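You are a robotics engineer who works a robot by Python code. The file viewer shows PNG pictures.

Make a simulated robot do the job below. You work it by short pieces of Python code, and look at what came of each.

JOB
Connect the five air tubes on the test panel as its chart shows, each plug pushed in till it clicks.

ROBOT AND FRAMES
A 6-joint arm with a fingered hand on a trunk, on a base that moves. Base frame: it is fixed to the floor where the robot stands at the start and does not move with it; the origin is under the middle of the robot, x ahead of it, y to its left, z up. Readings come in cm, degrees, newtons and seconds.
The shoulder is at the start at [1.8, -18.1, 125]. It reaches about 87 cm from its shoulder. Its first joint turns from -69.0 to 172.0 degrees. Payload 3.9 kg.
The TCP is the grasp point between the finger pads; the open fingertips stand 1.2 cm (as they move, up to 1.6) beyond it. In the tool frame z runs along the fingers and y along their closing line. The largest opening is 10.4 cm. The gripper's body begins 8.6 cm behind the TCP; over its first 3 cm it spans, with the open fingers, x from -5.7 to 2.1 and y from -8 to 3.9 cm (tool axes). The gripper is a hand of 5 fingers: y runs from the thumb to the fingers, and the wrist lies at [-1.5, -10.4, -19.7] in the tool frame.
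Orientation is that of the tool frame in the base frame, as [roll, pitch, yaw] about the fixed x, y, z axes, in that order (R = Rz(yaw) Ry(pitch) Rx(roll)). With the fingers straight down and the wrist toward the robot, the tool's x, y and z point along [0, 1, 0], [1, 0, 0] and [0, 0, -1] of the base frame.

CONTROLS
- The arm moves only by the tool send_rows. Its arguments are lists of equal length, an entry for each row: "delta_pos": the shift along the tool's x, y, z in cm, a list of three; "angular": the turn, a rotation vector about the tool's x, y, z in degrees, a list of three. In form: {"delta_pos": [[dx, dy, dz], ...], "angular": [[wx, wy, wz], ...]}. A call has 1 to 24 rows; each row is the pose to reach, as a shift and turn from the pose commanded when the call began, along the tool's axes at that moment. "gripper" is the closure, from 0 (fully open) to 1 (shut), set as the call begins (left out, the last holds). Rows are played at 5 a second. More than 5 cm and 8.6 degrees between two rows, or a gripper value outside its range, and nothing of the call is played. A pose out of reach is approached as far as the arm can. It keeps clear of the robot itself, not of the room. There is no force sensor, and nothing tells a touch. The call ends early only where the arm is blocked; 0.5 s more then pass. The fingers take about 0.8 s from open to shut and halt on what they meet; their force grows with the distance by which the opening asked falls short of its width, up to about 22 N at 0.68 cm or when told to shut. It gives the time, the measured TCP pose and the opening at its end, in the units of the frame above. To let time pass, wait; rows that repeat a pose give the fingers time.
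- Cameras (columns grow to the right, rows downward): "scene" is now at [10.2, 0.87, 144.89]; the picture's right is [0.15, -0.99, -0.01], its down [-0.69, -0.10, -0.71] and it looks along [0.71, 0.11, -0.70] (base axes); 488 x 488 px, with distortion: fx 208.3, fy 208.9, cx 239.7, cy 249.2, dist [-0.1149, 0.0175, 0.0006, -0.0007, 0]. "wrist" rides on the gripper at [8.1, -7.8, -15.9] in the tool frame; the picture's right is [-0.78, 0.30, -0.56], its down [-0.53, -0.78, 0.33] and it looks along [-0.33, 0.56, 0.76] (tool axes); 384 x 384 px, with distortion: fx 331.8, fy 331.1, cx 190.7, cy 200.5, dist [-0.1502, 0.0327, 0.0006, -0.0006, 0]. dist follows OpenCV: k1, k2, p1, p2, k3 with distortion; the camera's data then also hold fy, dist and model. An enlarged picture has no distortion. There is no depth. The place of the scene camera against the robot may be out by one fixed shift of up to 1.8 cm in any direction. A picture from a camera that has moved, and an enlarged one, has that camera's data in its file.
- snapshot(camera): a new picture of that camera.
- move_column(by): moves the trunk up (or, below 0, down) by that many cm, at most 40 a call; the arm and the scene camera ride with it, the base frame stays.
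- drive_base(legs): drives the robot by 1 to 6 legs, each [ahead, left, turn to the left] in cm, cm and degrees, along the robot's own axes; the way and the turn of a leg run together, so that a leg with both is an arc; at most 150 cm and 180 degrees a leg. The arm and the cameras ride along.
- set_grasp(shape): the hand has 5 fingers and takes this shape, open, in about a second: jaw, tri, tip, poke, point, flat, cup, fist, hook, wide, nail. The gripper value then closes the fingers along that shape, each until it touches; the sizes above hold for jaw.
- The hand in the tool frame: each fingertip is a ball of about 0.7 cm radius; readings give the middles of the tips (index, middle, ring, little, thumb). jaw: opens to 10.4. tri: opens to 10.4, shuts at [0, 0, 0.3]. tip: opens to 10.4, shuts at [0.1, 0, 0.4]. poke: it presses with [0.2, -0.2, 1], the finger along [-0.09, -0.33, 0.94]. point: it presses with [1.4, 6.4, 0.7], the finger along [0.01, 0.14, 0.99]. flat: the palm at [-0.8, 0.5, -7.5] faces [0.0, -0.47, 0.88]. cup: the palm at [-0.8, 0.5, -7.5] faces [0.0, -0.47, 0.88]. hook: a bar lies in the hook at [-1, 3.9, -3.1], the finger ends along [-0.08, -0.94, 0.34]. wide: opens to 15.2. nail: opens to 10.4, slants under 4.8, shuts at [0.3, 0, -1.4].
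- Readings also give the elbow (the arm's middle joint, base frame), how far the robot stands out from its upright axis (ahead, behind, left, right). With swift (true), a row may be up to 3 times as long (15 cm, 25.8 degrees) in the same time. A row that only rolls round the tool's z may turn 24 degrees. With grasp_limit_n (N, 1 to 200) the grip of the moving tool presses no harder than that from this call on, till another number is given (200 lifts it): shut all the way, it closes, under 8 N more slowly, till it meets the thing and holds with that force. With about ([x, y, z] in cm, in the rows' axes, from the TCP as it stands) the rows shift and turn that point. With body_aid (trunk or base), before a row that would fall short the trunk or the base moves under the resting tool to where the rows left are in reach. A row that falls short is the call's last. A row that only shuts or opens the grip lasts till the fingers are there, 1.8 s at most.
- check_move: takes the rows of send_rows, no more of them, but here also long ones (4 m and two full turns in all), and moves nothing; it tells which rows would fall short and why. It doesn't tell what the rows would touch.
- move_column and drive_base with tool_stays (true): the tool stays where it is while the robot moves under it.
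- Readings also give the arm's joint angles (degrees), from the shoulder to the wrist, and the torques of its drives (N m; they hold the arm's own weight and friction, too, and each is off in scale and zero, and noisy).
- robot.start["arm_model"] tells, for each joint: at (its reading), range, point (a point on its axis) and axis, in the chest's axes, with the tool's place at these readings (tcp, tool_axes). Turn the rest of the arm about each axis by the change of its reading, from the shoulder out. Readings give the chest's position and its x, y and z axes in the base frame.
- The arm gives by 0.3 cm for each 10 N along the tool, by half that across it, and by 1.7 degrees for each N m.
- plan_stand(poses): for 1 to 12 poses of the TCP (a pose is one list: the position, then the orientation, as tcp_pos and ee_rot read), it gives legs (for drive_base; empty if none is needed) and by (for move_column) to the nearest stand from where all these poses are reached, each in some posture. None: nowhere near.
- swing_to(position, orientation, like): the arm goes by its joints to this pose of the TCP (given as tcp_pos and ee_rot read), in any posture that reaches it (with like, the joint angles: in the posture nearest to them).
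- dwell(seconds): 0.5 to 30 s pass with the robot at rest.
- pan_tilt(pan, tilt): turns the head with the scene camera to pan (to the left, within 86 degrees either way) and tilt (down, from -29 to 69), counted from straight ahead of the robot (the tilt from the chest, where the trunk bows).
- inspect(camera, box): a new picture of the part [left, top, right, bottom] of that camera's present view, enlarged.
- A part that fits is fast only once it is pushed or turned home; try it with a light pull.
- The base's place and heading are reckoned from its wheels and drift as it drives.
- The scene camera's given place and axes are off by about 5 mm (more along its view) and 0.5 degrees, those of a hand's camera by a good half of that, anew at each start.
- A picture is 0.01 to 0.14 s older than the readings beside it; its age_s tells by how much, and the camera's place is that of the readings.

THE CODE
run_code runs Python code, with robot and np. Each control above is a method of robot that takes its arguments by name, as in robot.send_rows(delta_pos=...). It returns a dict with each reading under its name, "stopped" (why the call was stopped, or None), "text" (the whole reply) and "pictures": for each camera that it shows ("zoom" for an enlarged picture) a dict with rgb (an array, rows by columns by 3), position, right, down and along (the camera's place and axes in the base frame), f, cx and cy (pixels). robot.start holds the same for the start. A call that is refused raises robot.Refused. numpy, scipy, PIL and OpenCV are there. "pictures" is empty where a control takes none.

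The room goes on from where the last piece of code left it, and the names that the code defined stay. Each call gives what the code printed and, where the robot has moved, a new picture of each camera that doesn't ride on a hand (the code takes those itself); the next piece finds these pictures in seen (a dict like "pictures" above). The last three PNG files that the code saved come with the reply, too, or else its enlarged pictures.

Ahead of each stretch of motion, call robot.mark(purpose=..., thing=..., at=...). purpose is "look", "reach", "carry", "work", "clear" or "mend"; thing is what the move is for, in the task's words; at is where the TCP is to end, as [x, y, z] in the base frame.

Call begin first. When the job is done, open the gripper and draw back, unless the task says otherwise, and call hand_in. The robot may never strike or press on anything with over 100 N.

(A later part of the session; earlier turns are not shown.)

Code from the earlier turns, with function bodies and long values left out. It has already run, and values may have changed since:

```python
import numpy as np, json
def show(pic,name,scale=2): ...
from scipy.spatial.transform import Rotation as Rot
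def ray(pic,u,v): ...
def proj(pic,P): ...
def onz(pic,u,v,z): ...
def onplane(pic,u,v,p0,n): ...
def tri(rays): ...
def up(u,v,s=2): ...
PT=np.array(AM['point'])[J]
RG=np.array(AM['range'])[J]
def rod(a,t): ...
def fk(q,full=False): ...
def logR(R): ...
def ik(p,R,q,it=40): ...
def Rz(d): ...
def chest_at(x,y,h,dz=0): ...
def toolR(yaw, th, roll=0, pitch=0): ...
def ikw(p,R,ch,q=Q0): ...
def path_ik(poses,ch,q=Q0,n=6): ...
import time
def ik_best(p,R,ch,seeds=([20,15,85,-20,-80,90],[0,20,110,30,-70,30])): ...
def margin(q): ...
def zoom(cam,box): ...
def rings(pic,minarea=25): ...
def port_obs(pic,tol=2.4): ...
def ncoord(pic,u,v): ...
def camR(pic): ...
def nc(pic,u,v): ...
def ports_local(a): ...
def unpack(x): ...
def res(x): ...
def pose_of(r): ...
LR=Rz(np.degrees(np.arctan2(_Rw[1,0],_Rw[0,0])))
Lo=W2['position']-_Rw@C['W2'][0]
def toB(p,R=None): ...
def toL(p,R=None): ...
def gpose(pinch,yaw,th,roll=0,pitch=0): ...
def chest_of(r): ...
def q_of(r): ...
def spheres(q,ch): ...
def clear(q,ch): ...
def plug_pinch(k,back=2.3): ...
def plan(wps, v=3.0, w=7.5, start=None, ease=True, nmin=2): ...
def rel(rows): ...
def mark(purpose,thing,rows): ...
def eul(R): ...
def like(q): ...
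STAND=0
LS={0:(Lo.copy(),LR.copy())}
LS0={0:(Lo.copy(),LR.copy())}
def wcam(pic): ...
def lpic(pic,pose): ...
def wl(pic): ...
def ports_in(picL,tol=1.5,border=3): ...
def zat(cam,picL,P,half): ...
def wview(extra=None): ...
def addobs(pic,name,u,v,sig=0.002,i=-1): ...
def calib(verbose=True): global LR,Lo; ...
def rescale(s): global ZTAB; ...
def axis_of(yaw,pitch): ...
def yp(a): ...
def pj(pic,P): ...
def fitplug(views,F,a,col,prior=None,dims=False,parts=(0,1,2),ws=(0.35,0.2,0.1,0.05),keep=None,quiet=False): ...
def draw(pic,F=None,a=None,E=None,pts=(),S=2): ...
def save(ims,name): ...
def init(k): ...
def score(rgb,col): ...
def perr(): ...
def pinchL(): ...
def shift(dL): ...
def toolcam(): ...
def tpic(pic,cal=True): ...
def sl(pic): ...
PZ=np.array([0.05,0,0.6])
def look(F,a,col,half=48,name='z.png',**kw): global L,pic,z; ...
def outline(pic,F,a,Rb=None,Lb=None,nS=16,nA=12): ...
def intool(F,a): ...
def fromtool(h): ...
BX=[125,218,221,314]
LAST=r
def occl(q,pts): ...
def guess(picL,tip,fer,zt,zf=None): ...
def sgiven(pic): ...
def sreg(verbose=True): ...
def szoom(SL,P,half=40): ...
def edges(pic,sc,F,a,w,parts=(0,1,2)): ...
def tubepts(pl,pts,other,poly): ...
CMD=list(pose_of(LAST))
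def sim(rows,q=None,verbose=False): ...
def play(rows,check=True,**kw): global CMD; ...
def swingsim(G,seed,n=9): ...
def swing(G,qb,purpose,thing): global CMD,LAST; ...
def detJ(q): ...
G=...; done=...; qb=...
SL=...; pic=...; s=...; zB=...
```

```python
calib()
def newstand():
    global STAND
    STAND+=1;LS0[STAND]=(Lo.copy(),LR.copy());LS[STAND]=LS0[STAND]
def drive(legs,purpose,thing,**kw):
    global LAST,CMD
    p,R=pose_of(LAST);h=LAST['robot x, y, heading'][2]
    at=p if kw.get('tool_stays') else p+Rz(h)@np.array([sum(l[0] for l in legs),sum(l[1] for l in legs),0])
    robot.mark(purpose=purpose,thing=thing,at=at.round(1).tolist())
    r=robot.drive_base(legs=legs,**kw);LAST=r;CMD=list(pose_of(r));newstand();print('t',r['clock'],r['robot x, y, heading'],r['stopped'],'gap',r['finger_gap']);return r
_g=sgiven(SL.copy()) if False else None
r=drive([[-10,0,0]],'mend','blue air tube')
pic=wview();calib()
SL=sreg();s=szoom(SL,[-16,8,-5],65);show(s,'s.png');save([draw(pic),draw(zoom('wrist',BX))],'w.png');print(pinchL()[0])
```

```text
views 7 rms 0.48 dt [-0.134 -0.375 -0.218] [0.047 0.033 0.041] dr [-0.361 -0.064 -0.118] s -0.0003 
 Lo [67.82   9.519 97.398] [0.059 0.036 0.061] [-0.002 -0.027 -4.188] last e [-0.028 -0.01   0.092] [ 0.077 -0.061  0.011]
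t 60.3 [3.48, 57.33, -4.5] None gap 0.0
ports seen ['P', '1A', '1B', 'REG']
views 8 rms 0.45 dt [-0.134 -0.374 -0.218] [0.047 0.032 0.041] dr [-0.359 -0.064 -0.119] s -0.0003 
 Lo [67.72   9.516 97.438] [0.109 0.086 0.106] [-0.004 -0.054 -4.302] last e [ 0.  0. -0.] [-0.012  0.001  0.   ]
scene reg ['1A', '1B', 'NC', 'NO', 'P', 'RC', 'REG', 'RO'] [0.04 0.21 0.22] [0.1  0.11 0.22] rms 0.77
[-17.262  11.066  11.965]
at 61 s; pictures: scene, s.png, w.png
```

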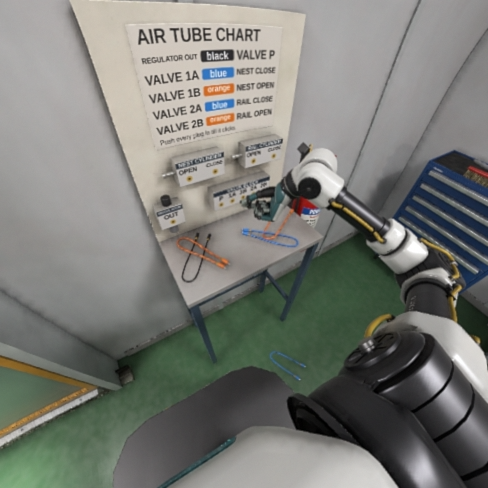

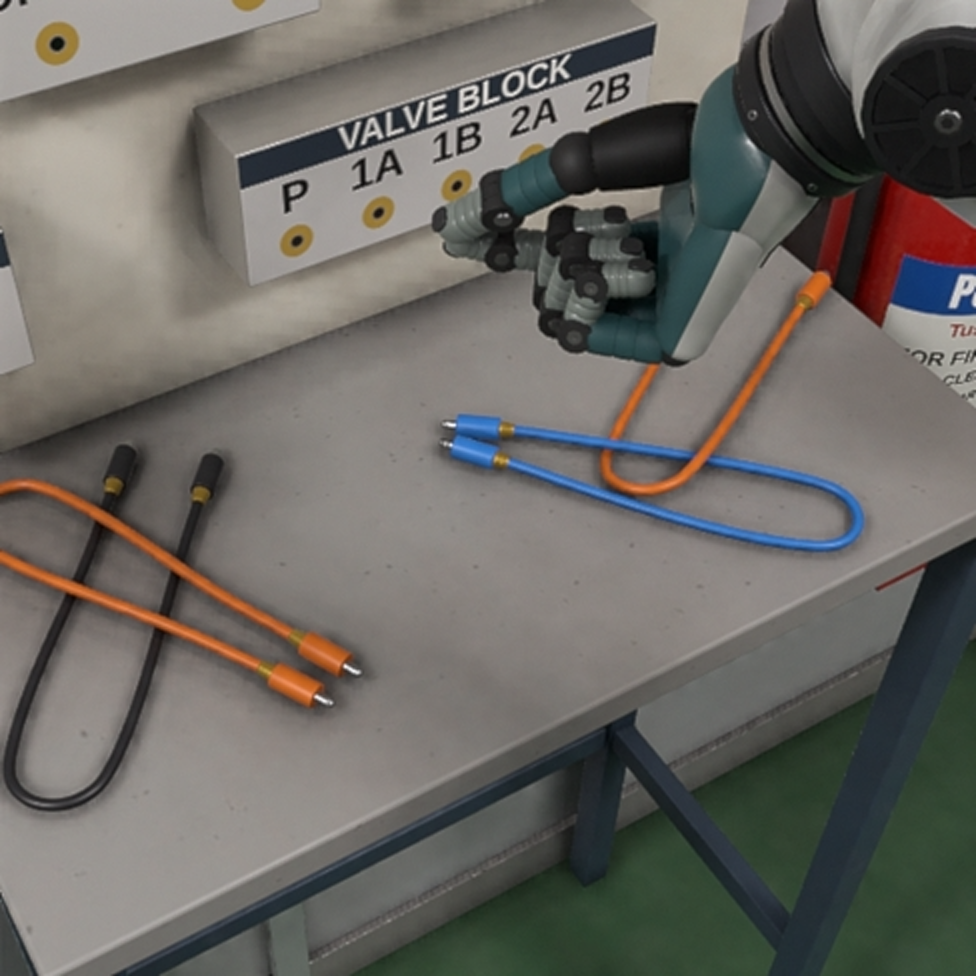

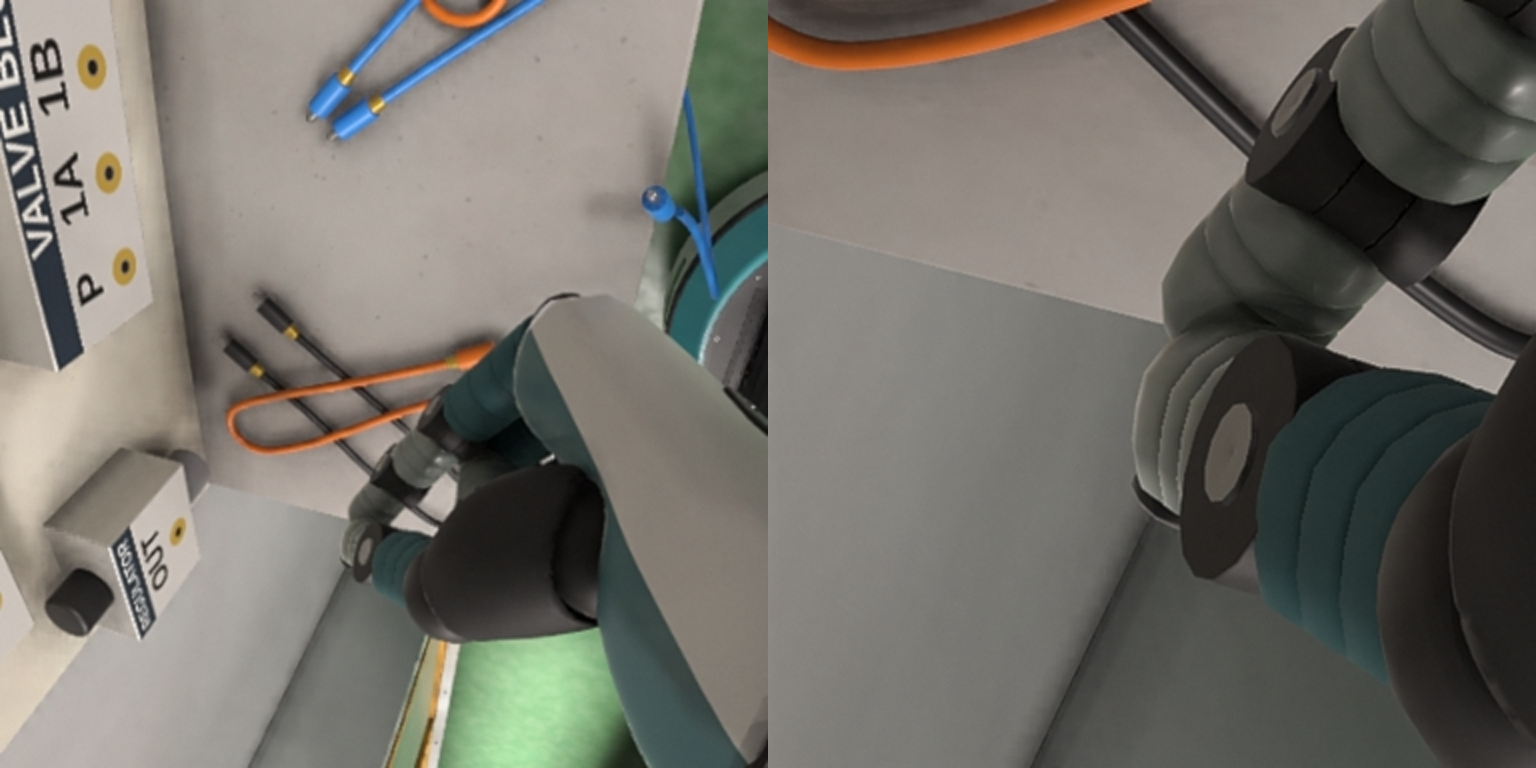

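```python
SL=sreg();ZF=-Lo[2]
sf=lpic(zoom('scene',[248,325,330,407]),(SL['position'],camR(SL)));show(sf,'s.png')
sw=lpic(zoom('scene',[170,230,370,430]),(SL['position'],camR(SL)));show(sw,'s2.png')
print(LAST['text'])
for u,v in [(272,357),(305,366),(301,379)]: print(toB(onz(SL,u,v,ZF+0.6)).round(1))
for z_ in (1.5,5,10):
    for yw in (90,45,0):
        try: print(z_,yw,robot.plan_stand(poses=[[30,5,z_,180,0,yw]])['text'])
        except Exception as e: print(z_,yw,e)
```

```text
scene reg ['1A', '1B', 'NC', 'NO', 'P', 'RC', 'REG', 'RO'] [0.04 0.21 0.22] [0.1  0.11 0.22] rms 0.77
clock: 60.3
tcp_pos: [50.87, 21.48, 109.53]
ee_rot: [-105.4, -12.7, -42.9]
finger_gap: 0.0
shape: tip
fingertips: [[0.11, 0.61, 0.22], [-0.81, -0.32, -5.76], [-2.52, -0.42, -6.42], [-3.7, -0.6, -7.01], [0.04, -0.5, 0.16]]
joint angles: [14.2, 68.0, 0.0, 122.7, 80.1, -73.1, 156.7]
joint torques: [8.67, 10.83, -1.32, 1.85, -0.84, 0.42, -0.16]
elbow: [7.02, 7.92, 113.77]
trunk travel left (down, up): [-35.6, 10.2]
robot x, y, heading: [3.48, 57.33, -4.5]
stands out: [51.4, 28.4, 29.1, 57.1]
chest position: [1.52, 56.7, 125.2]
chest axes: [[0.9963, -0.0807, -0.0293], [0.0808, 0.9967, 0.0038], [0.0289, -0.0061, 0.9996]]
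head pan, tilt: [-30.1, 47.1]
[27.4 12.8  0.6]
[10.5 -0.8  0.5]
[6.5 6.7 0.5]
1.5 90 legs: None
by: None
1.5 45 legs: None
by: None
1.5 0 legs: None
by: None
5 90 legs: None
by: None
5 45 legs: None
by: None
5 0 legs: None
by: None
10 90 legs: None
by: None
10 45 legs: None
by: None
10 0 legs: None
by: None
at 61 s; pictures: scene, s.png, s2.png
```

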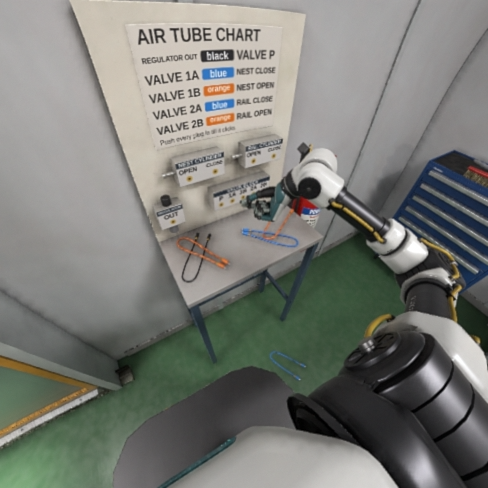

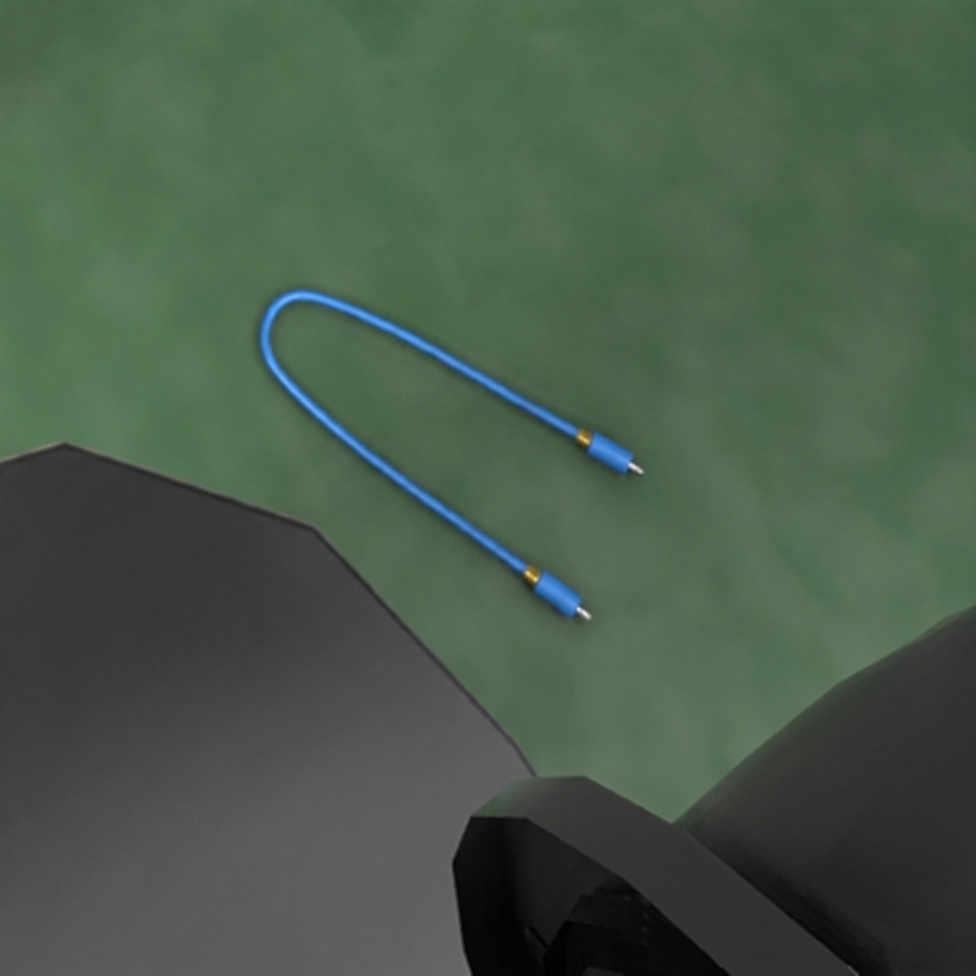

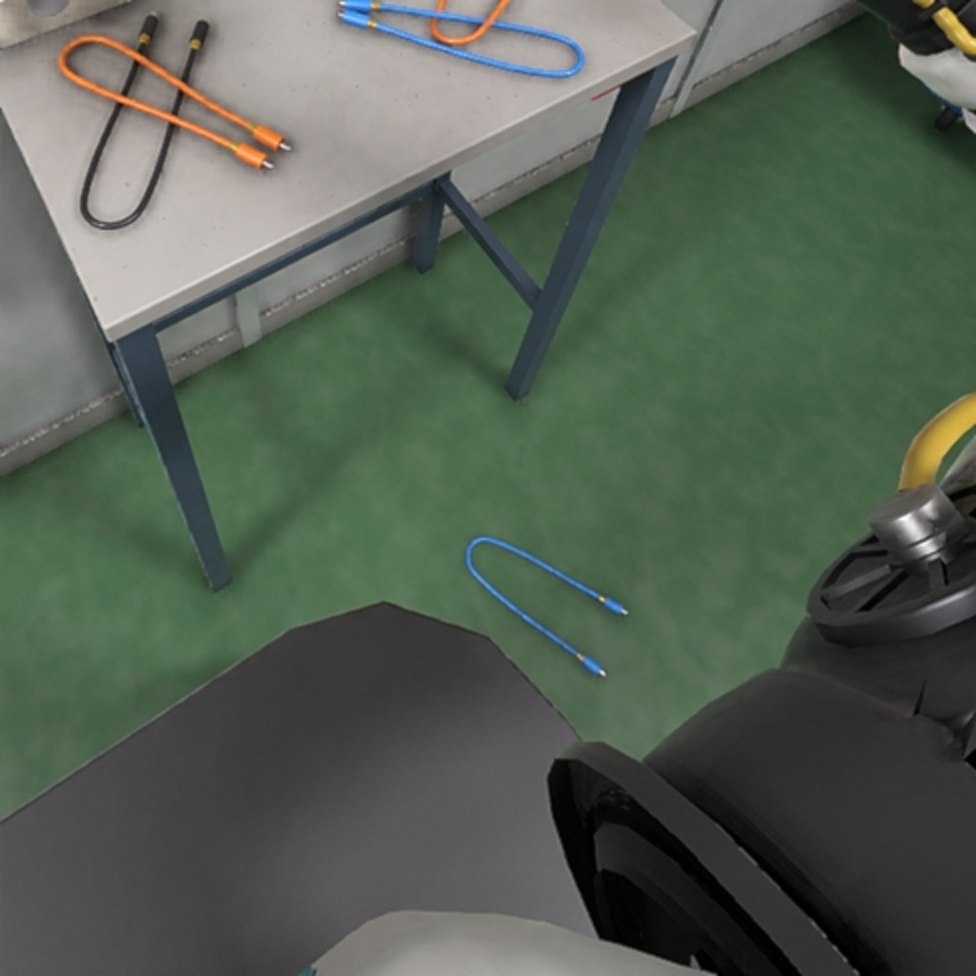

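```python
def Rdown(yaw,lean):
    # fingers down, tool x at yaw; leaned about tool x so that the wrist stands over the TCP
    R=Rot.from_euler('xyz',[180,0,yaw],degrees=True).as_matrix()
    return R@Rot.from_euler('x',lean,degrees=True).as_matrix()
print(Rdown(90,28)@np.array([-1.5,-10.4,-19.7]))
t0=time.time()
for lean in (0,15,28,40):
    for yw in (90,180):
        lo=None
        for z_ in (40,30,22,16,12,9,6,4,2,0.5):
            t=robot.plan_stand(poses=[[20,5,z_]+eul(Rdown(yw,lean))])
            if 'None' in t['text']: break
            lo=(z_,t['text'].replace('\n',' '))
        print(lean,yw,lo,round(time.time()-t0))
```

```text
[ 0.066 -1.5   22.277]
0 90 (12, 'legs: [[0.0, -22.5, 0.0]] by: -30.0') 2
0 180 (12, 'legs: [[-7.5, -75.0, 0.0], [0.0, 0.0, 90.0]] by: -30.0') 5
15 90 (9, 'legs: [[-15.0, -60.0, 0.0], [0.0, 0.0, 60.0]] by: -30.0') 8
15 180 (12, 'legs: [[0.0, -22.5, 0.0]] by: -30.0') 11
28 90 (9, 'legs: [[7.5, -22.5, 0.0]] by: -30.0') 13
28 180 (9, 'legs: [[0.0, -75.0, 0.0], [0.0, 0.0, 90.0]] by: -30.0') 16
40 90 (12, 'legs: [[7.5, -22.5, 0.0]] by: -30.0') 19
40 180 (12, 'legs: [[7.5, -15.0, 0.0]] by: -30.0') 21
at 61 s; pictures: scene
```

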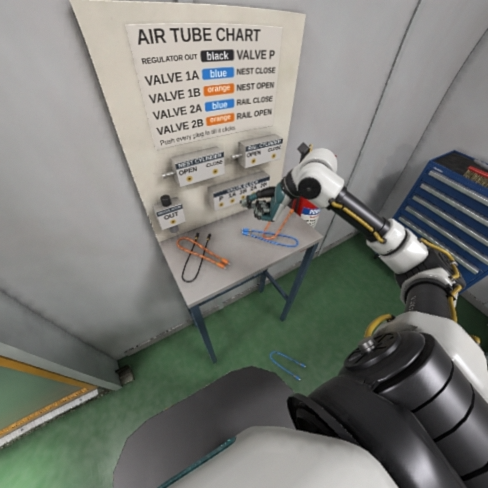

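```python
bx,by,bh=LAST['robot x, y, heading']
def probe(ah,rt,z_,yw,lean):
    p=np.array([bx,by,0])+Rz(bh)@np.array([ah,-rt,z_]);t=robot.check_move(**rel([(p,Rdown(yw+bh,lean))]))['text'].split('\n')[0];return t
for z_ in (12,9,6,4,2):
    print(z_,probe(20,27,z_,90,28))
```

```text
12 would fall short: row 1 (row 1: the arm is stretched; short by 38.8 cm and 49.0 degrees; the last pose is in reach with the trunk moved by -30.0 cm; with body_aid the robot looks for a place from which the rows are in reach)
9 would fall short: row 1 (row 1: the arm is stretched; short by 42.4 cm and 52.0 degrees; the last pose is in reach with the trunk moved by -35.0 cm; with body_aid the robot looks for a place from which the rows are in reach)
6 would fall short: row 1 (row 1: the arm is stretched; short by 46.2 cm and 54.0 degrees; the last pose is in reach with the trunk moved by -35.0 cm; with body_aid the robot looks for a place from which the rows are in reach)
4 would fall short: row 1 (row 1: the arm is stretched; short by 48.4 cm and 56.0 degrees; the last pose is in reach with the trunk moved by -35.0 cm; with body_aid the robot looks for a place from which the rows are in reach)
2 would fall short: row 1 (row 1: the arm is stretched; short by 50.8 cm and 58.0 degrees; the last pose is in reach with the trunk moved by -35.0 cm; with body_aid the robot looks for a place from which the rows are in reach)
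at 61 s; pictures: scene
```

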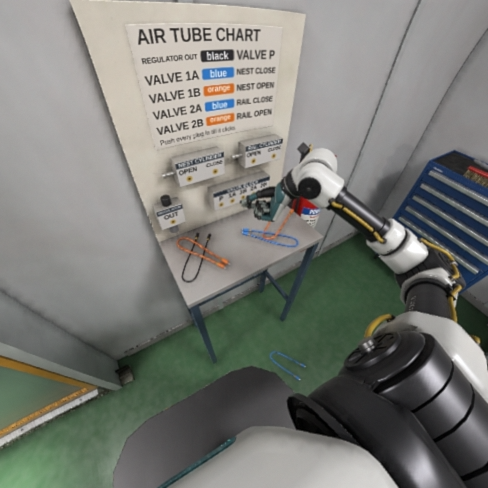

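```python
t0=time.time()
def ok(*a): return 'in reach with the trunk' in probe(*a)
for z_ in (1.0,0.0,-1.5):
    print('z',z_)
    for ah in (14,22,30,38,46):
        print(ah,[int(ok(ah,rt,z_,90,28)) for rt in (12,20,28,36)],round(time.time()-t0))
```

```text
z 1.0
14 [0, 0, 0, 1] 4
22 [0, 0, 1, 1] 7
30 [0, 1, 1, 0] 11
38 [0, 0, 0, 0] 15
46 [0, 0, 0, 0] 19
z 0.0
14 [0, 0, 0, 0] 24
22 [0, 0, 0, 0] 28
30 [0, 0, 0, 0] 33
38 [0, 0, 0, 0] 37
46 [0, 0, 0, 0] 42
z -1.5
14 [0, 0, 0, 0] 46
22 [0, 0, 0, 0] 51
30 [0, 0, 0, 0] 56
38 [0, 0, 0, 0] 60
46 [0, 0, 0, 0] 65
at 61 s; pictures: scene
```

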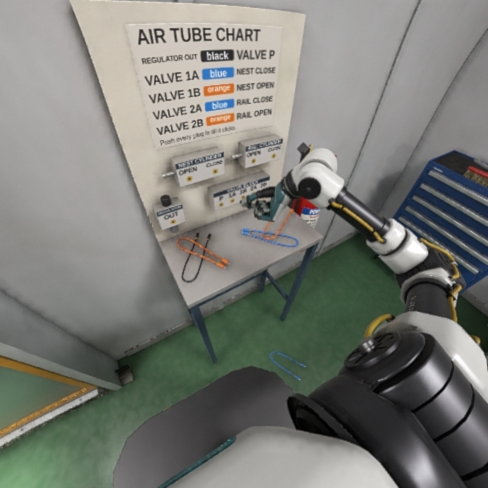

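```python
FP={}
for nm,t,f_ in [('far',(643,472),(584,438)),('near',(591,618),(532,574))]:
    t_=toB(onz(sf,*up(*t),ZF+0.65));ff=toB(onz(sf,*up(*f_),ZF+0.65));a_=(t_-ff)/np.linalg.norm(t_-ff);FP[nm]=(t_-0.97*a_,a_);print(nm,t_,ff,np.linalg.norm(t_-ff),yp(a_))
tgt=FP['near'][0]-1.2*FP['near'][1]
b=np.array([tgt[0]-24,tgt[1]+27]);d=Rz(-bh)@np.r_[b-[bx,by],0];print(b,d)
r=drive([[float(d[0]),float(d[1]),0]],'mend','blue air tube on the floor')
print(r['text'])
```

```text
far [ 9.978 -0.629  0.597] [13.27   0.947  0.6  ] 3.649697358839225 [-154.421   -0.046]
near [6.586 7.375 0.593] [10.073  8.602  0.596] 3.6967658003399433 [-160.62    -0.049]
[-15.367  35.095] [-17.045 -23.645   0.   ]
t 64.8 [-15.54, 34.67, -4.9] None gap 0.0
clock: 64.8
tcp_pos: [31.67, -1.29, 109.65]
ee_rot: [-105.3, -12.6, -42.9]
finger_gap: 0.0
shape: tip
fingertips: [[0.11, 0.61, 0.22], [-0.81, -0.32, -5.76], [-2.47, -0.4, -6.51], [-3.7, -0.6, -7.01], [0.04, -0.5, 0.16]]
joint angles: [14.2, 68.0, 0.0, 122.7, 80.2, -73.1, 156.6]
joint torques: [8.57, 11.1, -1.05, 1.9, -0.9, 0.43, -0.08]
elbow: [-12.22, -14.69, 113.66]
trunk travel left (down, up): [-35.6, 10.2]
robot x, y, heading: [-15.54, 34.67, -4.9]
stands out: [51.4, 32.0, 28.9, 57.1]
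chest position: [-17.81, 34.23, 125.16]
chest axes: [[0.9962, -0.0818, -0.0289], [0.0819, 0.9966, 0.0041], [0.0285, -0.0065, 0.9996]]
head pan, tilt: [-30.1, 47.1]
at 65 s; pictures: scene
```

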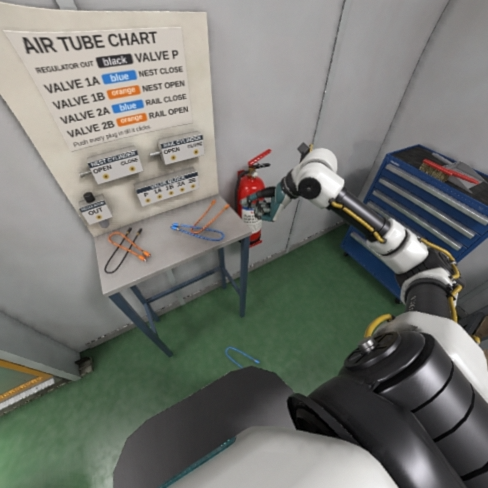

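```python
bx,by,bh=LAST['robot x, y, heading'];ch=chest_of(LAST)
pB=np.array([bx,by,0])+Rz(bh)@np.array([27,-30,56.])
for yw in (19,199):
    for seed in ([-40,10,40,0,20,0],[-40,10,40,0,-20,100],[-40,10,40,90,-30,-90],[-40,10,40,-90,-30,90],[-40,10,40,90,30,90]):
        q,er=ikw(pB,Rdown(yw,15),ch,seed);print(yw,q.round(0),round(er,2))
```

```text
19 [-12.   3.  75. -21. -55.  78.] 0.0
19 [-12.   3.  75. -21. -55.  78.] 0.02
19 [-12.   3.  75. -21. -55.  78.] 0.0
19 [-12.   3.  75. -21. -55.  78.] 0.01
19 [ -12.   20.   82.  164.   60. -107.] 7.12
199 [   2.   23.   54. -134.   73.   43.] 0.0
199 [ -4.  11.  78.  32. -83. 172.] 23.98
199 [   1.   13.   71.   33.  -81. -123.] 0.0
199 [   1.   13.   71.   33.  -81. -123.] 0.0
199 [ -3.  27.  84. 164.  91.  62.] 32.9
at 65 s; pictures: none, as the robot has not moved
```

```python
G=toL(pB,Rdown(19,15));qb=swingsim(G,[-12,3,75,-21,-55,78])
robot.mark(purpose='mend',thing='blue air tube on the floor',at=pB.round(1).tolist())
r=robot.set_grasp(shape='tri');LAST=r;print(r['fingertips'])
r=swing(G,qb,'mend','blue air tube on the floor')
r=robot.pan_tilt(pan=-45,tilt=47);LAST=r
pic=robot.snapshot(camera='wrist')['pictures']['wrist'];show(pic,'w.png')
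```

```text
[-12.   3.  75. -21. -55.  78.] 0.0
   [-34.8 -12.5  12.3] (np.float64(26.0), 'knuckle', 'table')
   [-32.3 -16.    7.4] (np.float64(20.9), 'knuckle', 'table')
   [-31.5 -19.    1. ] (np.float64(15.5), 'pip', 'table')
   [-32.4 -21.1  -6.5] (np.float64(12.0), 'pip', 'table')
   [-35.  -22.  -14.6] (np.float64(13.0), 'thumb', 'table')
   [-39.2 -21.5 -22.8] (np.float64(16.0), 'thumb', 'table')
   [-44.8 -19.5 -30.4] (np.float64(16.5), 'cam', 'table')
   [-51.3 -16.  -36.9] (np.float64(19.7), 'cam', 'table')
   [-58.3 -11.3 -42. ] (np.float64(25.2), 'cam', 'table')
[[0.79, 5.64, 0.4], [-0.84, 5.14, 0.42], [-2.55, -0.74, -5.69], [-3.69, -0.68, -6.52], [0.08, -5.56, 0.21]]
Traceback (most recent call last):
  File "code60", line 5, in <module>
    r=swing(G,qb,'mend','blue air tube on the floor')
  File "code50", line 5, in swing
    r=robot.swing_to(position=pB.round(2).tolist(),orientation=eul(RB),like=like(qb));LAST=r;CMD=[pB,RB]
Refused: it found no way there; nothing moved
at 66 s; pictures: scene
```

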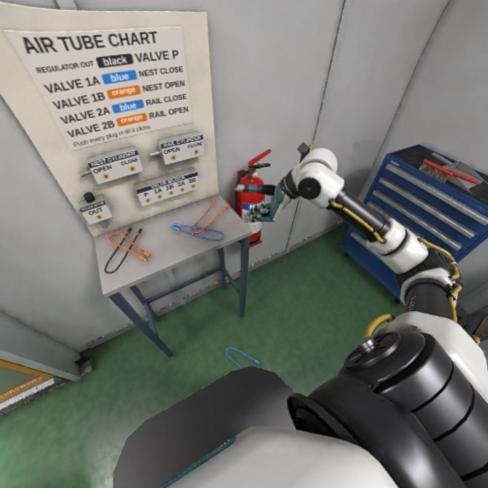

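```python
CMD=list(pose_of(LAST))
def jrows(qa,qb,n):
    ch=chest_of(LAST);out=[]
    for s_ in np.linspace(0,1,n+1)[1:]:
        p,R=fk(qa+(qb-qa)*s_);out.append((ch[1]@p+ch[0],ch[1]@R))
    return out
rows=jrows(q_of(LAST),qb,18)
print(robot.check_move(**rel(rows))['text'])
for ah,rt,z_ in [(30,34,56),(34,30,60),(30,36,60),(36,36,62)]:
    p=np.array([bx,by,0])+Rz(bh)@np.array([ah,-rt,z_]);q,er=ikw(p,Rdown(19,15),ch,qb)
    print(ah,rt,z_,q.round(0),robot.check_move(**rel(jrows(q_of(LAST),q,18)))['text'].split('\n')[0])
```

```text
would fall short: row 18 (row 18: the arm would meet the robot's body; short by 0.7 cm and 1.0 degrees; the last pose is in reach with the trunk moved by -5.0 cm; with body_aid the robot looks for a place from which the rows are in reach)
fingertips at the last pose, as now bent (base frame): [[11.4, -2.4, 54.3], [9.8, -3.2, 54.1], [6.7, 0.9, 61.5], [5.7, 0.5, 62.2], [6.9, 7.8, 57.5]]
30 34 56 [ -6.   8.  70. -16. -54.  76.] every row is in reach
34 30 60 [ -3.   3.  76. -19. -64.  74.] every row is in reach
30 36 60 [ -9.  12.  81. -10. -62.  74.] every row is in reach
36 36 62 [  0.  11.  76. -10. -66.  71.] every row is in reach
at 69 s; pictures: scene
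```

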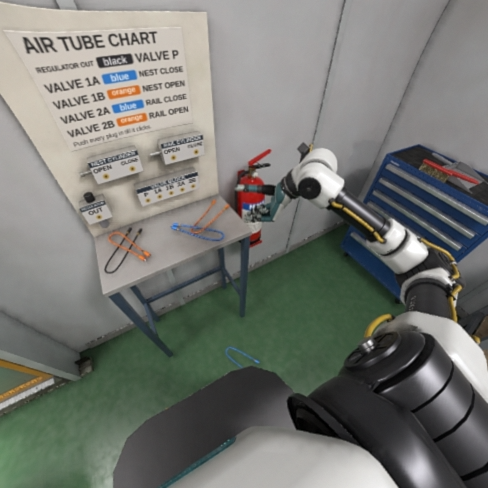

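```python
pB=np.array([bx,by,0])+Rz(bh)@np.array([30,-34,56.]);q,er=ikw(pB,Rdown(19,15),ch,qb)
rows=jrows(q_of(LAST),q,20);mark('mend','blue air tube on the floor',rows)
r=play(rows,check=False,gripper=0.6);print(r['fingertips'])
robot.mark(purpose='mend',thing='blue air tube on the floor',at=(pB+[0,0,-35.6]).round(1).tolist())
r=robot.move_column(by=-36);LAST=r;CMD=list(pose_of(r));print(r['text'])
pic=robot.snapshot(camera='wrist')['pictures']['wrist'];show(pic,'w.png')
```

```text
t 74.2 pinch [-55.37 -15.36 -41.79] err [-0.06 -0.08  0.17] [ 0.  -0.   0.4] gap 4.09 q [ -7.   8.  71. -16. -55.  76.] stopped None
[[0.76, 2.8, 0.42], [-0.94, 2.83, 0.43], [-2.48, -0.73, -5.47], [-3.64, -0.84, -6.03], [-0.1, -2.9, 0.23]]
clock: 79.2
tcp_pos: [11.54, -1.7, 20.64]
ee_rot: [-164.8, 0.1, 19.2]
finger_gap: 4.09
shape: tri
fingertips: [[0.76, 2.8, 0.42], [-0.94, 2.83, 0.43], [-2.48, -0.73, -5.47], [-3.64, -0.84, -6.03], [-0.1, -2.9, 0.23]]
joint angles: [-2.4, 11.5, 0.0, 99.2, -13.1, -59.7, 79.0]
joint torques: [-0.89, 2.28, -1.28, 5.42, -1.21, 0.12, -0.23]
elbow: [-18.68, 10.02, 55.53]
out of reach, approached as far as the arm can: row 1
trunk travel left (down, up): [0.0, 45.7]
robot x, y, heading: [-15.54, 34.67, -4.9]
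stands out: [34.6, 32.0, 28.9, 41.0]
chest position: [-4.86, 33.44, 86.15]
chest axes: [[0.8561, -0.069, -0.5121], [0.0819, 0.9966, 0.0025], [0.5102, -0.0441, 0.8589]]
head pan, tilt: [-30.1, 47.1]
at 79 s; pictures: scene, w.png
```

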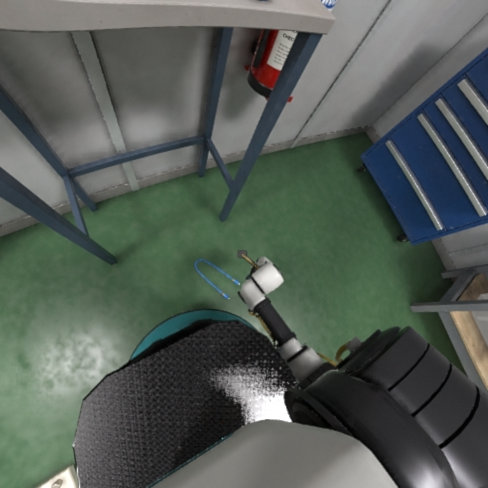

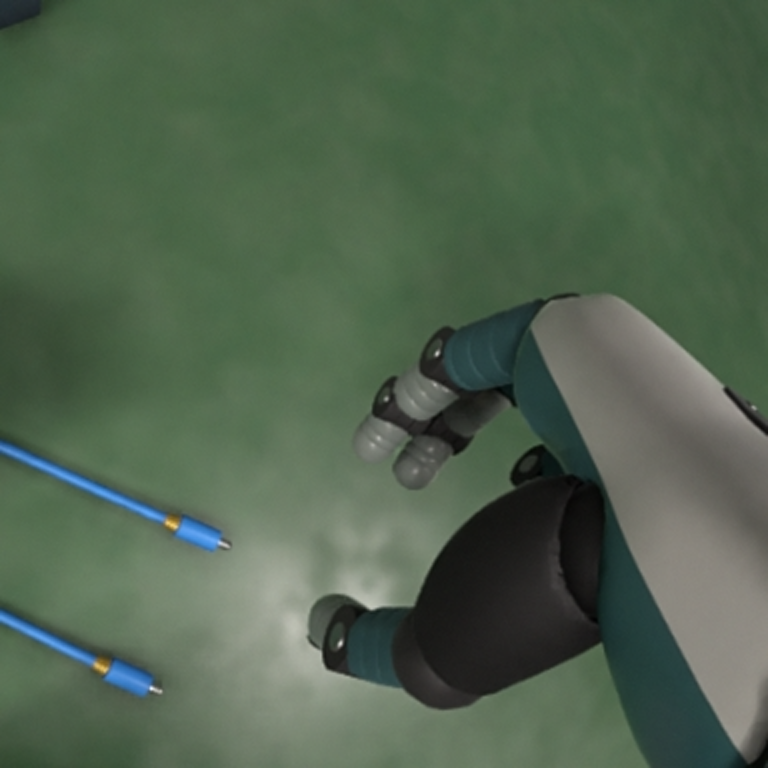

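```python
L=wl(pic);ZF=-Lo[2]
def upv(): return LR.T@np.array([0,0,1.])
def onfloor(picL,u,v,h=0.65): return onplane(picL,u,v,toL([0,0,h]),upv())
FQ={}
for nm,t,f_ in [('far',(231,547),(172,523)),('near',(163,692),(101,666))]:
    t_=onfloor(L,*up(*t));ff=onfloor(L,*up(*f_));a_=(t_-ff)/np.linalg.norm(t_-ff);F_=t_-0.97*a_
    z=wl(zat('wrist',L,F_-a_,32));F_,a_=fitplug([z],F_,a_,'b',parts=(0,1,2,3),keep=lambda vi,q:q[0]!=3 or q[1] in(0,11));FQ[nm]=(toB(F_),LR@a_);print(nm,toB(t_),FQ[nm][0],yp(FQ[nm][1]))
ch=chest_of(LAST);print('shoulder',ch[1]@PT[1]+ch[0])
for nm in FQ:
    F_,a_=FQ[nm];pp=F_-1.2*a_;yw=yp(-a_)[0]
    for lean in (0,4,8):
        R=Rdown(yw,lean);p=np.r_[pp[:2],0.65]-R@PZ
        q,er=ikw(p,R,ch,[30,5,20,-10,-30,80])
        print(nm,lean,q.round(0),round(er,2),robot.check_move(**rel([(p+[0,0,12],R),(p+[0,0,6],R),(p+[0,0,3],R),(p+[0,0,1],R),(p,R)]))['text'].split('\n')[0])
```

```text
fit F [-56.93 -14.46 -97.23] yaw,pitch [-150.9   -0.4] [] sd [0.03 0.02 0.12 0.19 1.54] n [46] rms 0.33
far [ 9.27  -0.992  0.65 ] [ 9.96  -0.647  0.155] [-155.228   -0.466]
fit F [-60.92  -6.75 -97.34] yaw,pitch [-156.4    0.3] [] sd [0.04 0.01 0.11 0.34 1.53] n [45] rms 0.32
near [5.919 6.96  0.65 ] [6.561 7.346 0.038] [-160.712    0.261]
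shoulder [-2.821 15.598 84.232]
far 0 [  34.    9.    2. -123.  -28.  172.] 4.28 would fall short: row 1, 2, 3, 4, 5 (row 1: the arm would meet the robot's body; short by 5.0 cm and 11.0 degrees; no clear posture reaches the last pose from here; with body_aid the robot looks for a place from which the rows are in reach)
far 4 [  32.    9.    5. -117.  -22.  172.] 2.2 would fall short: row 1, 2, 3, 4, 5 (row 1: the arm would meet the robot's body; short by 4.5 cm and 7.0 degrees; another posture of the arm reaches the last pose; with body_aid the robot looks for a place from which the rows are in reach)
far 8 [  29.   10.   11. -107.  -16.  168.] 0.02 would fall short: row 1, 2, 3, 4, 5 (row 1: the arm would meet the robot's body; short by 3.5 cm and 4.0 degrees; another posture of the arm reaches the last pose; with body_aid the robot looks for a place from which the rows are in reach)
near 0 [  26.    0.    8. -109.  -35.  172.] 0.57 would fall short: row 1, 2, 3, 4, 5 (row 1: the arm would meet the robot's body; short by 10.6 cm and 13.0 degrees; no clear posture reaches the last pose from here; with body_aid the robot looks for a place from which the rows are in reach)
near 4 [ 22.   0.  18. -99. -30. 163.] 0.01 would fall short: row 1, 2, 3, 4, 5 (row 1: the arm would meet the robot's body; short by 10.4 cm and 9.0 degrees; no clear posture reaches the last pose from here; with body_aid the robot looks for a place from which the rows are in reach)
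near 8 [ 20.   1.  23. -90. -26. 154.] 0.01 would fall short: row 1, 2, 3, 4, 5 (row 1: the arm would meet the robot's body; short by 10.2 cm and 6.0 degrees; no clear posture reaches the last pose from here; with body_aid the robot looks for a place from which the rows are in reach)
at 79 s; pictures: scene, 343_zoom.png, 344_zoom.png
```

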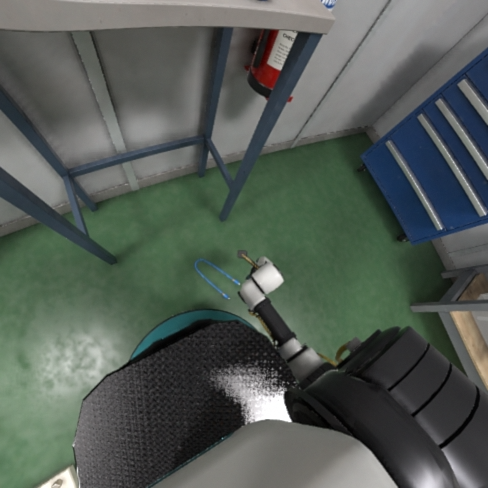

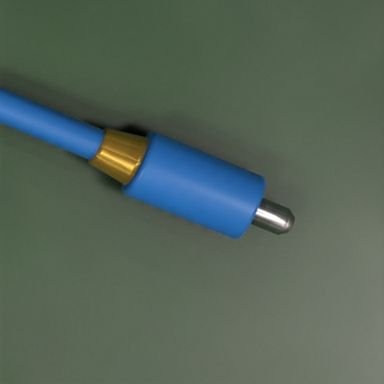

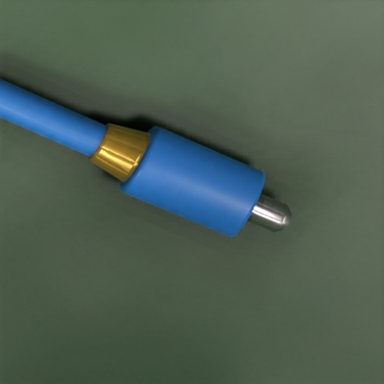

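```python
sh=ch[1]@PT[1]+ch[0]
print(max((np.linalg.norm(fk([0,10,q4,0,0,0],True)[2][4]-PT[1]),q4) for q4 in (2,5,8,12,20)))
WR=np.array([-1.5,-10.4,-19.7])
cen=np.array([bx,by,0]);t0=time.time();found=[]
def solveq(p,R):
    best=None
    for seed in ([30,5,15,-20,-25,80],[30,5,15,-90,-25,150],[30,5,15,50,-25,10],[30,5,15,-20,25,80],[30,5,15,70,25,0],[30,5,15,-100,25,-100]):
        q,er=ikw(p,R,ch,seed)
        if er<0.05 and margin(np.r_[q[:2],40,q[3:]])>3: return q
    return None
for rho in (34,36,38,40):
    for psi in (-40,25,90,155,205):
        wxy=cen+Rz(bh-51)@np.array([rho,0,0])
        for lean in range(0,16,1):
            R=Rdown(psi,lean);p=wxy-R@WR;p[2]=0.55-(R@PZ)[2];w=p+R@WR
            if np.linalg.norm(w-sh)<64.35: break
        q=solveq(p,R)
        if q is None: print(rho,psi,lean,'no ik');continue
        t=robot.check_move(**rel(jrows(q_of(LAST),q,8)))['text'].split('\n')[0]
        print(rho,psi,lean,q.round(0),t[:110],round(time.time()-t0))
```

```text
(np.float64(63.974596205876786), 12)
34 -40 0 no ik
34 25 0 [ 39.   7.   7.  81.  25. -23.] would fall short: row 5, 6, 7, 8 (row 5: the arm would meet the robot's body; short by 0.9 cm and 2.0 degrees; 1
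34 90 0 [  34.   12.   12.  149.  -26. -148.] would fall short: row 4, 5 (row 4: the arm would meet the robot's body; short by 2.4 cm and 10.0 degrees; anot 1
34 155 0 [  39.    8.    7.   90.  -42. -154.] would fall short: row 5, 6, 7, 8 (row 5: the arm would meet the robot's body; short by 0.7 cm and 4.0 degrees; 2
34 205 0 [  27.    4.   28.   44.  -55. -156.] would fall short: row 4, 5, 6, 7, 8 (row 4: the arm would meet the robot's body; short by 1.1 cm and 8.0 degre 6
36 -40 3 no ik
36 25 3 [ 41.   8.   5.  84.  21. -27.] would fall short: row 6, 7, 8 (row 6: the arm would meet the robot's body; short by 1.3 cm and 4.0 degrees; an 7
36 90 3 [  38.   13.    7.  143.  -25. -144.] every row is in reach 7
36 155 3 [  25.    7.   37.   70.  -42. -127.] would fall short: row 7, 8 (row 7: the arm would meet the robot's body; short by 2.4 cm and 17.0 degrees; no c 8
36 205 3 [  27.    5.   30.   43.  -55. -154.] would fall short: row 5, 6, 7, 8 (row 5: the arm would meet the robot's body; short by 2.0 cm and 17.0 degrees 13
38 -40 5 no ik
38 25 5 [ 42.  11.   7.  93.  17. -36.] every row is in reach 14
38 90 5 [  39.   14.    8.  135.  -22. -135.] every row is in reach 14
38 155 5 [  27.    9.   35.   69.  -41. -126.] every row is in reach 14
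38 205 5 [  30.    7.   28.   43.  -54. -155.] would fall short: row 6, 7, 8 (row 6: the arm would meet the robot's body; short by 2.1 cm and 20.0 degrees; n 18
40 -40 9 no ik
40 25 9 [ 43.  14.   6. 110.  11. -53.] every row is in reach 19
40 90 9 [  42.   15.    7.  122.  -19. -123.] every row is in reach 19
40 155 9 [  28.   10.   35.   64.  -40. -122.] every row is in reach 19
40 205 9 [  31.    8.   28.   42.  -52. -154.] would fall short: row 8 (row 8: the arm would meet the robot's body; short by 2.1 cm and 251.0 degrees; no cle 22
at 79 s; pictures: scene
```

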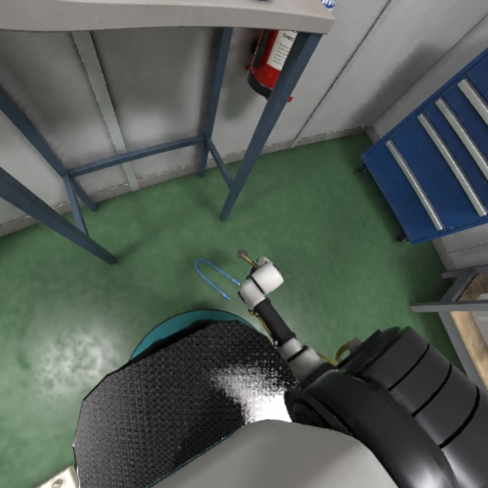

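```python
t0=time.time()
for psi in (125,145,165):
  for phi in (-51,-60):
    for rho in (37.5,39.5):
        wxy=cen+Rz(bh+phi)@np.array([rho,0,0]);R=Rdown(psi,0);p=wxy-R@WR;lo=None
        for zz_ in (2,1.5,1,0.5,0,-0.5,-1):
            p[2]=zz_;q,er=ikw(p,R,ch,[27,9,35,69,-41,-126] if lo is None else lo[1])
            if er>0.05: break
            lo=(zz_,q)
        p[2]=1.0;q,er=ikw(p,R,ch,[27,9,35,69,-41,-126]);p2=p+[0,0,6];q2,_=ikw(p2,R,ch,q)
        rows=jrows(q_of(LAST),q2,8)+[(p+[0,0,3],R),(p,R)]
        a_=rel(rows);v_=np.array(a_['angular'])
        t=robot.check_move(**a_)['text'].split('\n')[0]
        print(psi,phi,rho,'lowest',lo and lo[0],q.round(0),round(er,2),t[:100],round(time.time()-t0))
```

```text
125 -51 37.5 lowest 1.5 [  35.   11.   19.  104.  -33. -135.] 0.3 would fall short: row 8, 9, 10 (row 8: joint 1 at its end (1 is at the shoulder); short by 17.3 cm a 1
125 -51 39.5 lowest 2 [  41.   13.    9.  109.  -36. -141.] 0.85 would fall short: row 8, 9, 10 (row 8: the arm is stretched; short by 16.7 cm and 234.0 degrees; no  4
125 -60 37.5 lowest 1.5 [  31.   15.   17.  113.  -38. -142.] 0.63 would fall short: row 8, 9, 10 (row 8: the arm is stretched; short by 16.0 cm and 244.0 degrees; no  5
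125 -60 39.5 lowest 2 [  34.   16.   14.  114.  -39. -143.] 1.22 would fall short: row 9, 10 (row 9: joint 4 at its end (1 is at the shoulder); short by 118.1 cm and 7
145 -51 37.5 lowest 1.5 [  36.   10.   18.   90.  -40. -140.] 0.26 would fall short: row 8, 9, 10 (row 8: the arm is stretched; short by 17.2 cm and 253.0 degrees; ano 8
145 -51 39.5 lowest 2 [  33.   11.   26.   85.  -41. -132.] 0.96 would fall short: row 10 (row 10: the arm is stretched; short by 0.5 cm and 0.0 degrees; no clear po 9
145 -60 37.5 lowest 1.5 [  32.   13.   17.   97.  -44. -147.] 0.48 would fall short: row 9, 10 (row 9: the arm can't take that pose from this posture; short by 120.2 c 10
145 -60 39.5 lowest 2 [  30.   15.   22.   95.  -44. -142.] 1.66 would fall short: row 10 (row 10: the arm is stretched; short by 0.6 cm and 0.0 degrees; no clear po 11
165 -51 37.5 lowest 1.5 [  36.    9.   17.   76.  -46. -147.] 0.32 would fall short: row 9, 10 (row 9: joint 4 at its end (1 is at the shoulder); short by 124.3 cm and 12
165 -51 39.5 lowest 2 [  33.   10.   26.   72.  -48. -140.] 1.05 would fall short: row 8, 9, 10 (row 8: the arm would meet the robot's body; short by 0.5 cm and 4.0  13
165 -60 37.5 lowest 1.5 [  32.   12.   17.   82.  -49. -153.] 0.51 would fall short: row 9, 10 (row 9: the arm can't take that pose from this posture; short by 123.1 c 14
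165 -60 39.5 lowest 2 [  22.   13.   37.   75.  -50. -139.] 0.88 would fall short: row 7, 8, 9, 10 (row 7: the arm would meet the robot's body; short by 1.1 cm and 1 15
at 79 s; pictures: scene
```

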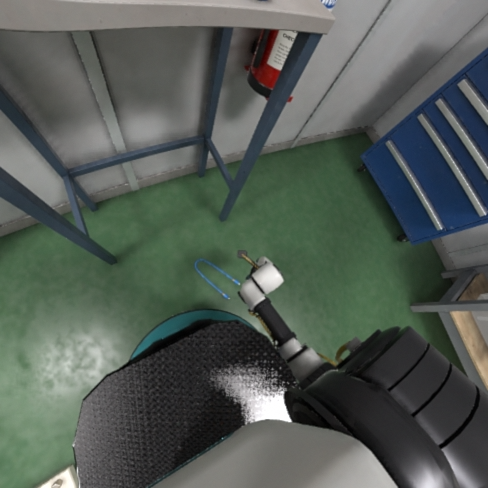

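```python
from scipy.optimize import minimize
def lowest(xy,R,seed):
    Rc=ch[1].T@R
    def cons(q):
        p,RR=fk(q*57.3);pw=ch[1]@p+ch[0];return np.r_[(pw[:2]-xy)/20,logR(RR@Rc.T)]
    s=minimize(lambda q:(ch[1]@fk(q*57.3)[0]+ch[0])[2]/20,np.array(seed)/57.3,constraints=dict(type='eq',fun=cons),bounds=[(a/57.3,b/57.3) for a,b in RG],method='SLSQP',options=dict(maxiter=100,ftol=1e-8))
    return (s.fun*20 if np.abs(cons(s.x)).max()<1e-3 else 99),s.x*57.3
for psi,seed in [(-10,[38,10,15,50,20,30]),(-10,[38,10,15,-100,-20,170]),(25,[42,11,12,93,17,-36]),(25,[35,10,15,-90,-20,150]),(55,[40,11,12,110,17,-70]),(55,[35,10,15,-90,-20,110]),(90,[38,13,12,143,-25,-144]),(90,[38,13,12,-40,25,40]),(125,[35,11,19,104,-33,-135]),(155,[30,9,25,75,-41,-130])]:
    for phi in (-45,-55):
        wxy=cen+Rz(bh+phi)@np.array([37.5,0,0]);R=Rdown(psi,0);p=wxy-R@WR
        z_,q=lowest(p[:2],R,seed);print(psi,phi,round(z_,2),q.round(0))
```

```text
-10 -45 1.68 [ 37.  11.  18. 134.  36. -45.]
-10 -55 1.63 [ 33.  15.  17. 134.  31. -43.]
-10 -45 2.6 [ 36.   6.   2. -73. -32. 166.]
-10 -55 2.55 [ 30.  10.   3. -77. -27. 172.]
25 -45 1.41 [ 37.   9.  20. 107.  24. -51.]
25 -55 1.32 [ 32.  12.  21. 101.  20. -42.]
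25 -45 2.69 [  33.   10.    7. -112.  -24.  172.]
25 -55 3.34 [  23.   14.   18. -109.  -20.  172.]
55 -45 1.42 [ 35.   6.  25.  75.  13. -46.]
55 -55 1.6 [ 29.   8.  26.  54.  13. -24.]
55 -45 4.2 [  25.   13.   29. -138.  -11.  172.]
55 -55 6.49 [  13.   18.   43. -133.   -8.  172.]
90 -45 1.67 [  35.   11.   23.  131.  -16. -129.]
90 -55 1.69 [  31.   16.   20.  138.  -23. -135.]
90 -45 2.41 [ 37.   2.   8. -12.  23.   9.]
90 -55 2.38 [ 32.   6.   7. -16.  30.  14.]
125 -45 1.37 [  36.    8.   22.   97.  -30. -128.]
125 -55 1.35 [  32.   13.   22.  106.  -35. -135.]
155 -45 1.4 [  37.    6.   21.   77.  -42. -136.]
155 -55 1.32 [  32.   11.   22.   84.  -45. -143.]
at 79 s; pictures: none, as the robot has not moved
```

```python
d=Rz(-bh)@np.array([-0.8,4.6,0])
r=drive([[float(d[0]),float(d[1]),0]],'mend','blue air tube on the floor')
bx,by,bh=LAST['robot x, y, heading'];cen=np.array([bx,by,0]);ch=chest_of(LAST)
F_,a_=FQ['far'];pp=F_-1.2*a_;yw=yp(-a_)[0]
for lean in (0,2,4):
    R=Rdown(yw,lean);z_,q=lowest((pp-R@PZ)[:2],R,[34,10,22,104,22,-46]);print(lean,z_,q.round(0),np.linalg.norm((pp+R@WR-cen)[:2]))
R=Rdown(yw,3);p=np.r_[pp[:2],4.0]-R@PZ
qb=swingsim(toL(p,R),[20,10,50,150,30,-100],n=6)
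for s_ in np.linspace(0,1,7): print((ch[1]@fk(q_of(LAST)+(qb-q_of(LAST))*s_)[0]+ch[0]).round(1))
```

```text
t 80.7 [-16.58, 39.76, -4.6] None gap 4.09
0 1.3073847310547677 [ 35.  11.  20. 104.  22. -47.] 38.03439846608275
2 1.1567039738828697 [ 36.  12.  19. 110.  19. -52.] 38.71705557049138
4 1.0595124765464732 [ 36.  13.  18. 115.  17. -57.] 39.411748439235815
[ 18.  17.  52. 149.  28. -87.] 0.0
   [-56.4 -10.2 -77.2] (np.float64(44.7), 'motor', 'table')
   [-54.7  -3.  -82.4] (np.float64(50.3), 'cam', 'ext')
   [-50.7  -0.6 -84.1] (np.float64(53.0), 'cam', 'ext')
   [-47.3  -4.  -85.9] (np.float64(52.5), 'knuckle', 'ext')
   [-48.7 -10.5 -89.4] (np.float64(53.9), 'elbow', 'table')
   [-55.9 -13.9 -93.4] (np.float64(51.9), 'elbow', 'table')
[10.8  3.4 20.7]
[12.5  9.4 16.1]
[15.7 12.3 14.2]
[18.9 11.2 13. ]
[20.1  6.7 11. ]
[17.4  1.7  7.8]
[11.  -0.2  4.6]
at 81 s; pictures: scene
```

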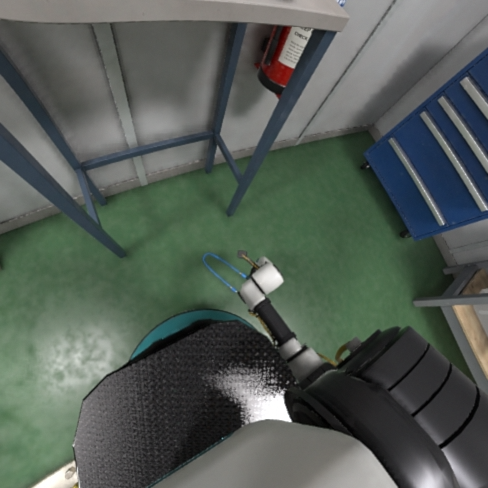

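```python
R=Rdown(yw,1);p=np.r_[pp[:2],3.6]-R@PZ
qb,er=ikw(p,R,ch,qb);print(qb,er)
r=swing(toL(p,R),qb,'mend','blue air tube on the floor');print(r['tcp_pos'],r['ee_rot'],r['chest position'])
pic=robot.snapshot(camera='wrist')['pictures']['wrist'];L=wl(pic);show(pic,'w.png')
z=wl(zat('wrist',L,toL(pp),56));save([draw(z,toL(F_),LR.T@a_)],'z.png')
```

```text
[ 19.179  16.031  50.181 141.722  27.78  -81.274] 0.001246482365819905
t 85.8 pinch [-55.85 -13.76 -93.78] err [0.02 0.12 0.01] q [ 18.  16.  52. 142.  29. -82.] None gap 4.09
[11.04, -0.06, 4.21] [-179.0, -0.1, 24.8] [-5.66, 38.28, 86.1]
at 86 s; pictures: scene, w.png, z.png
```

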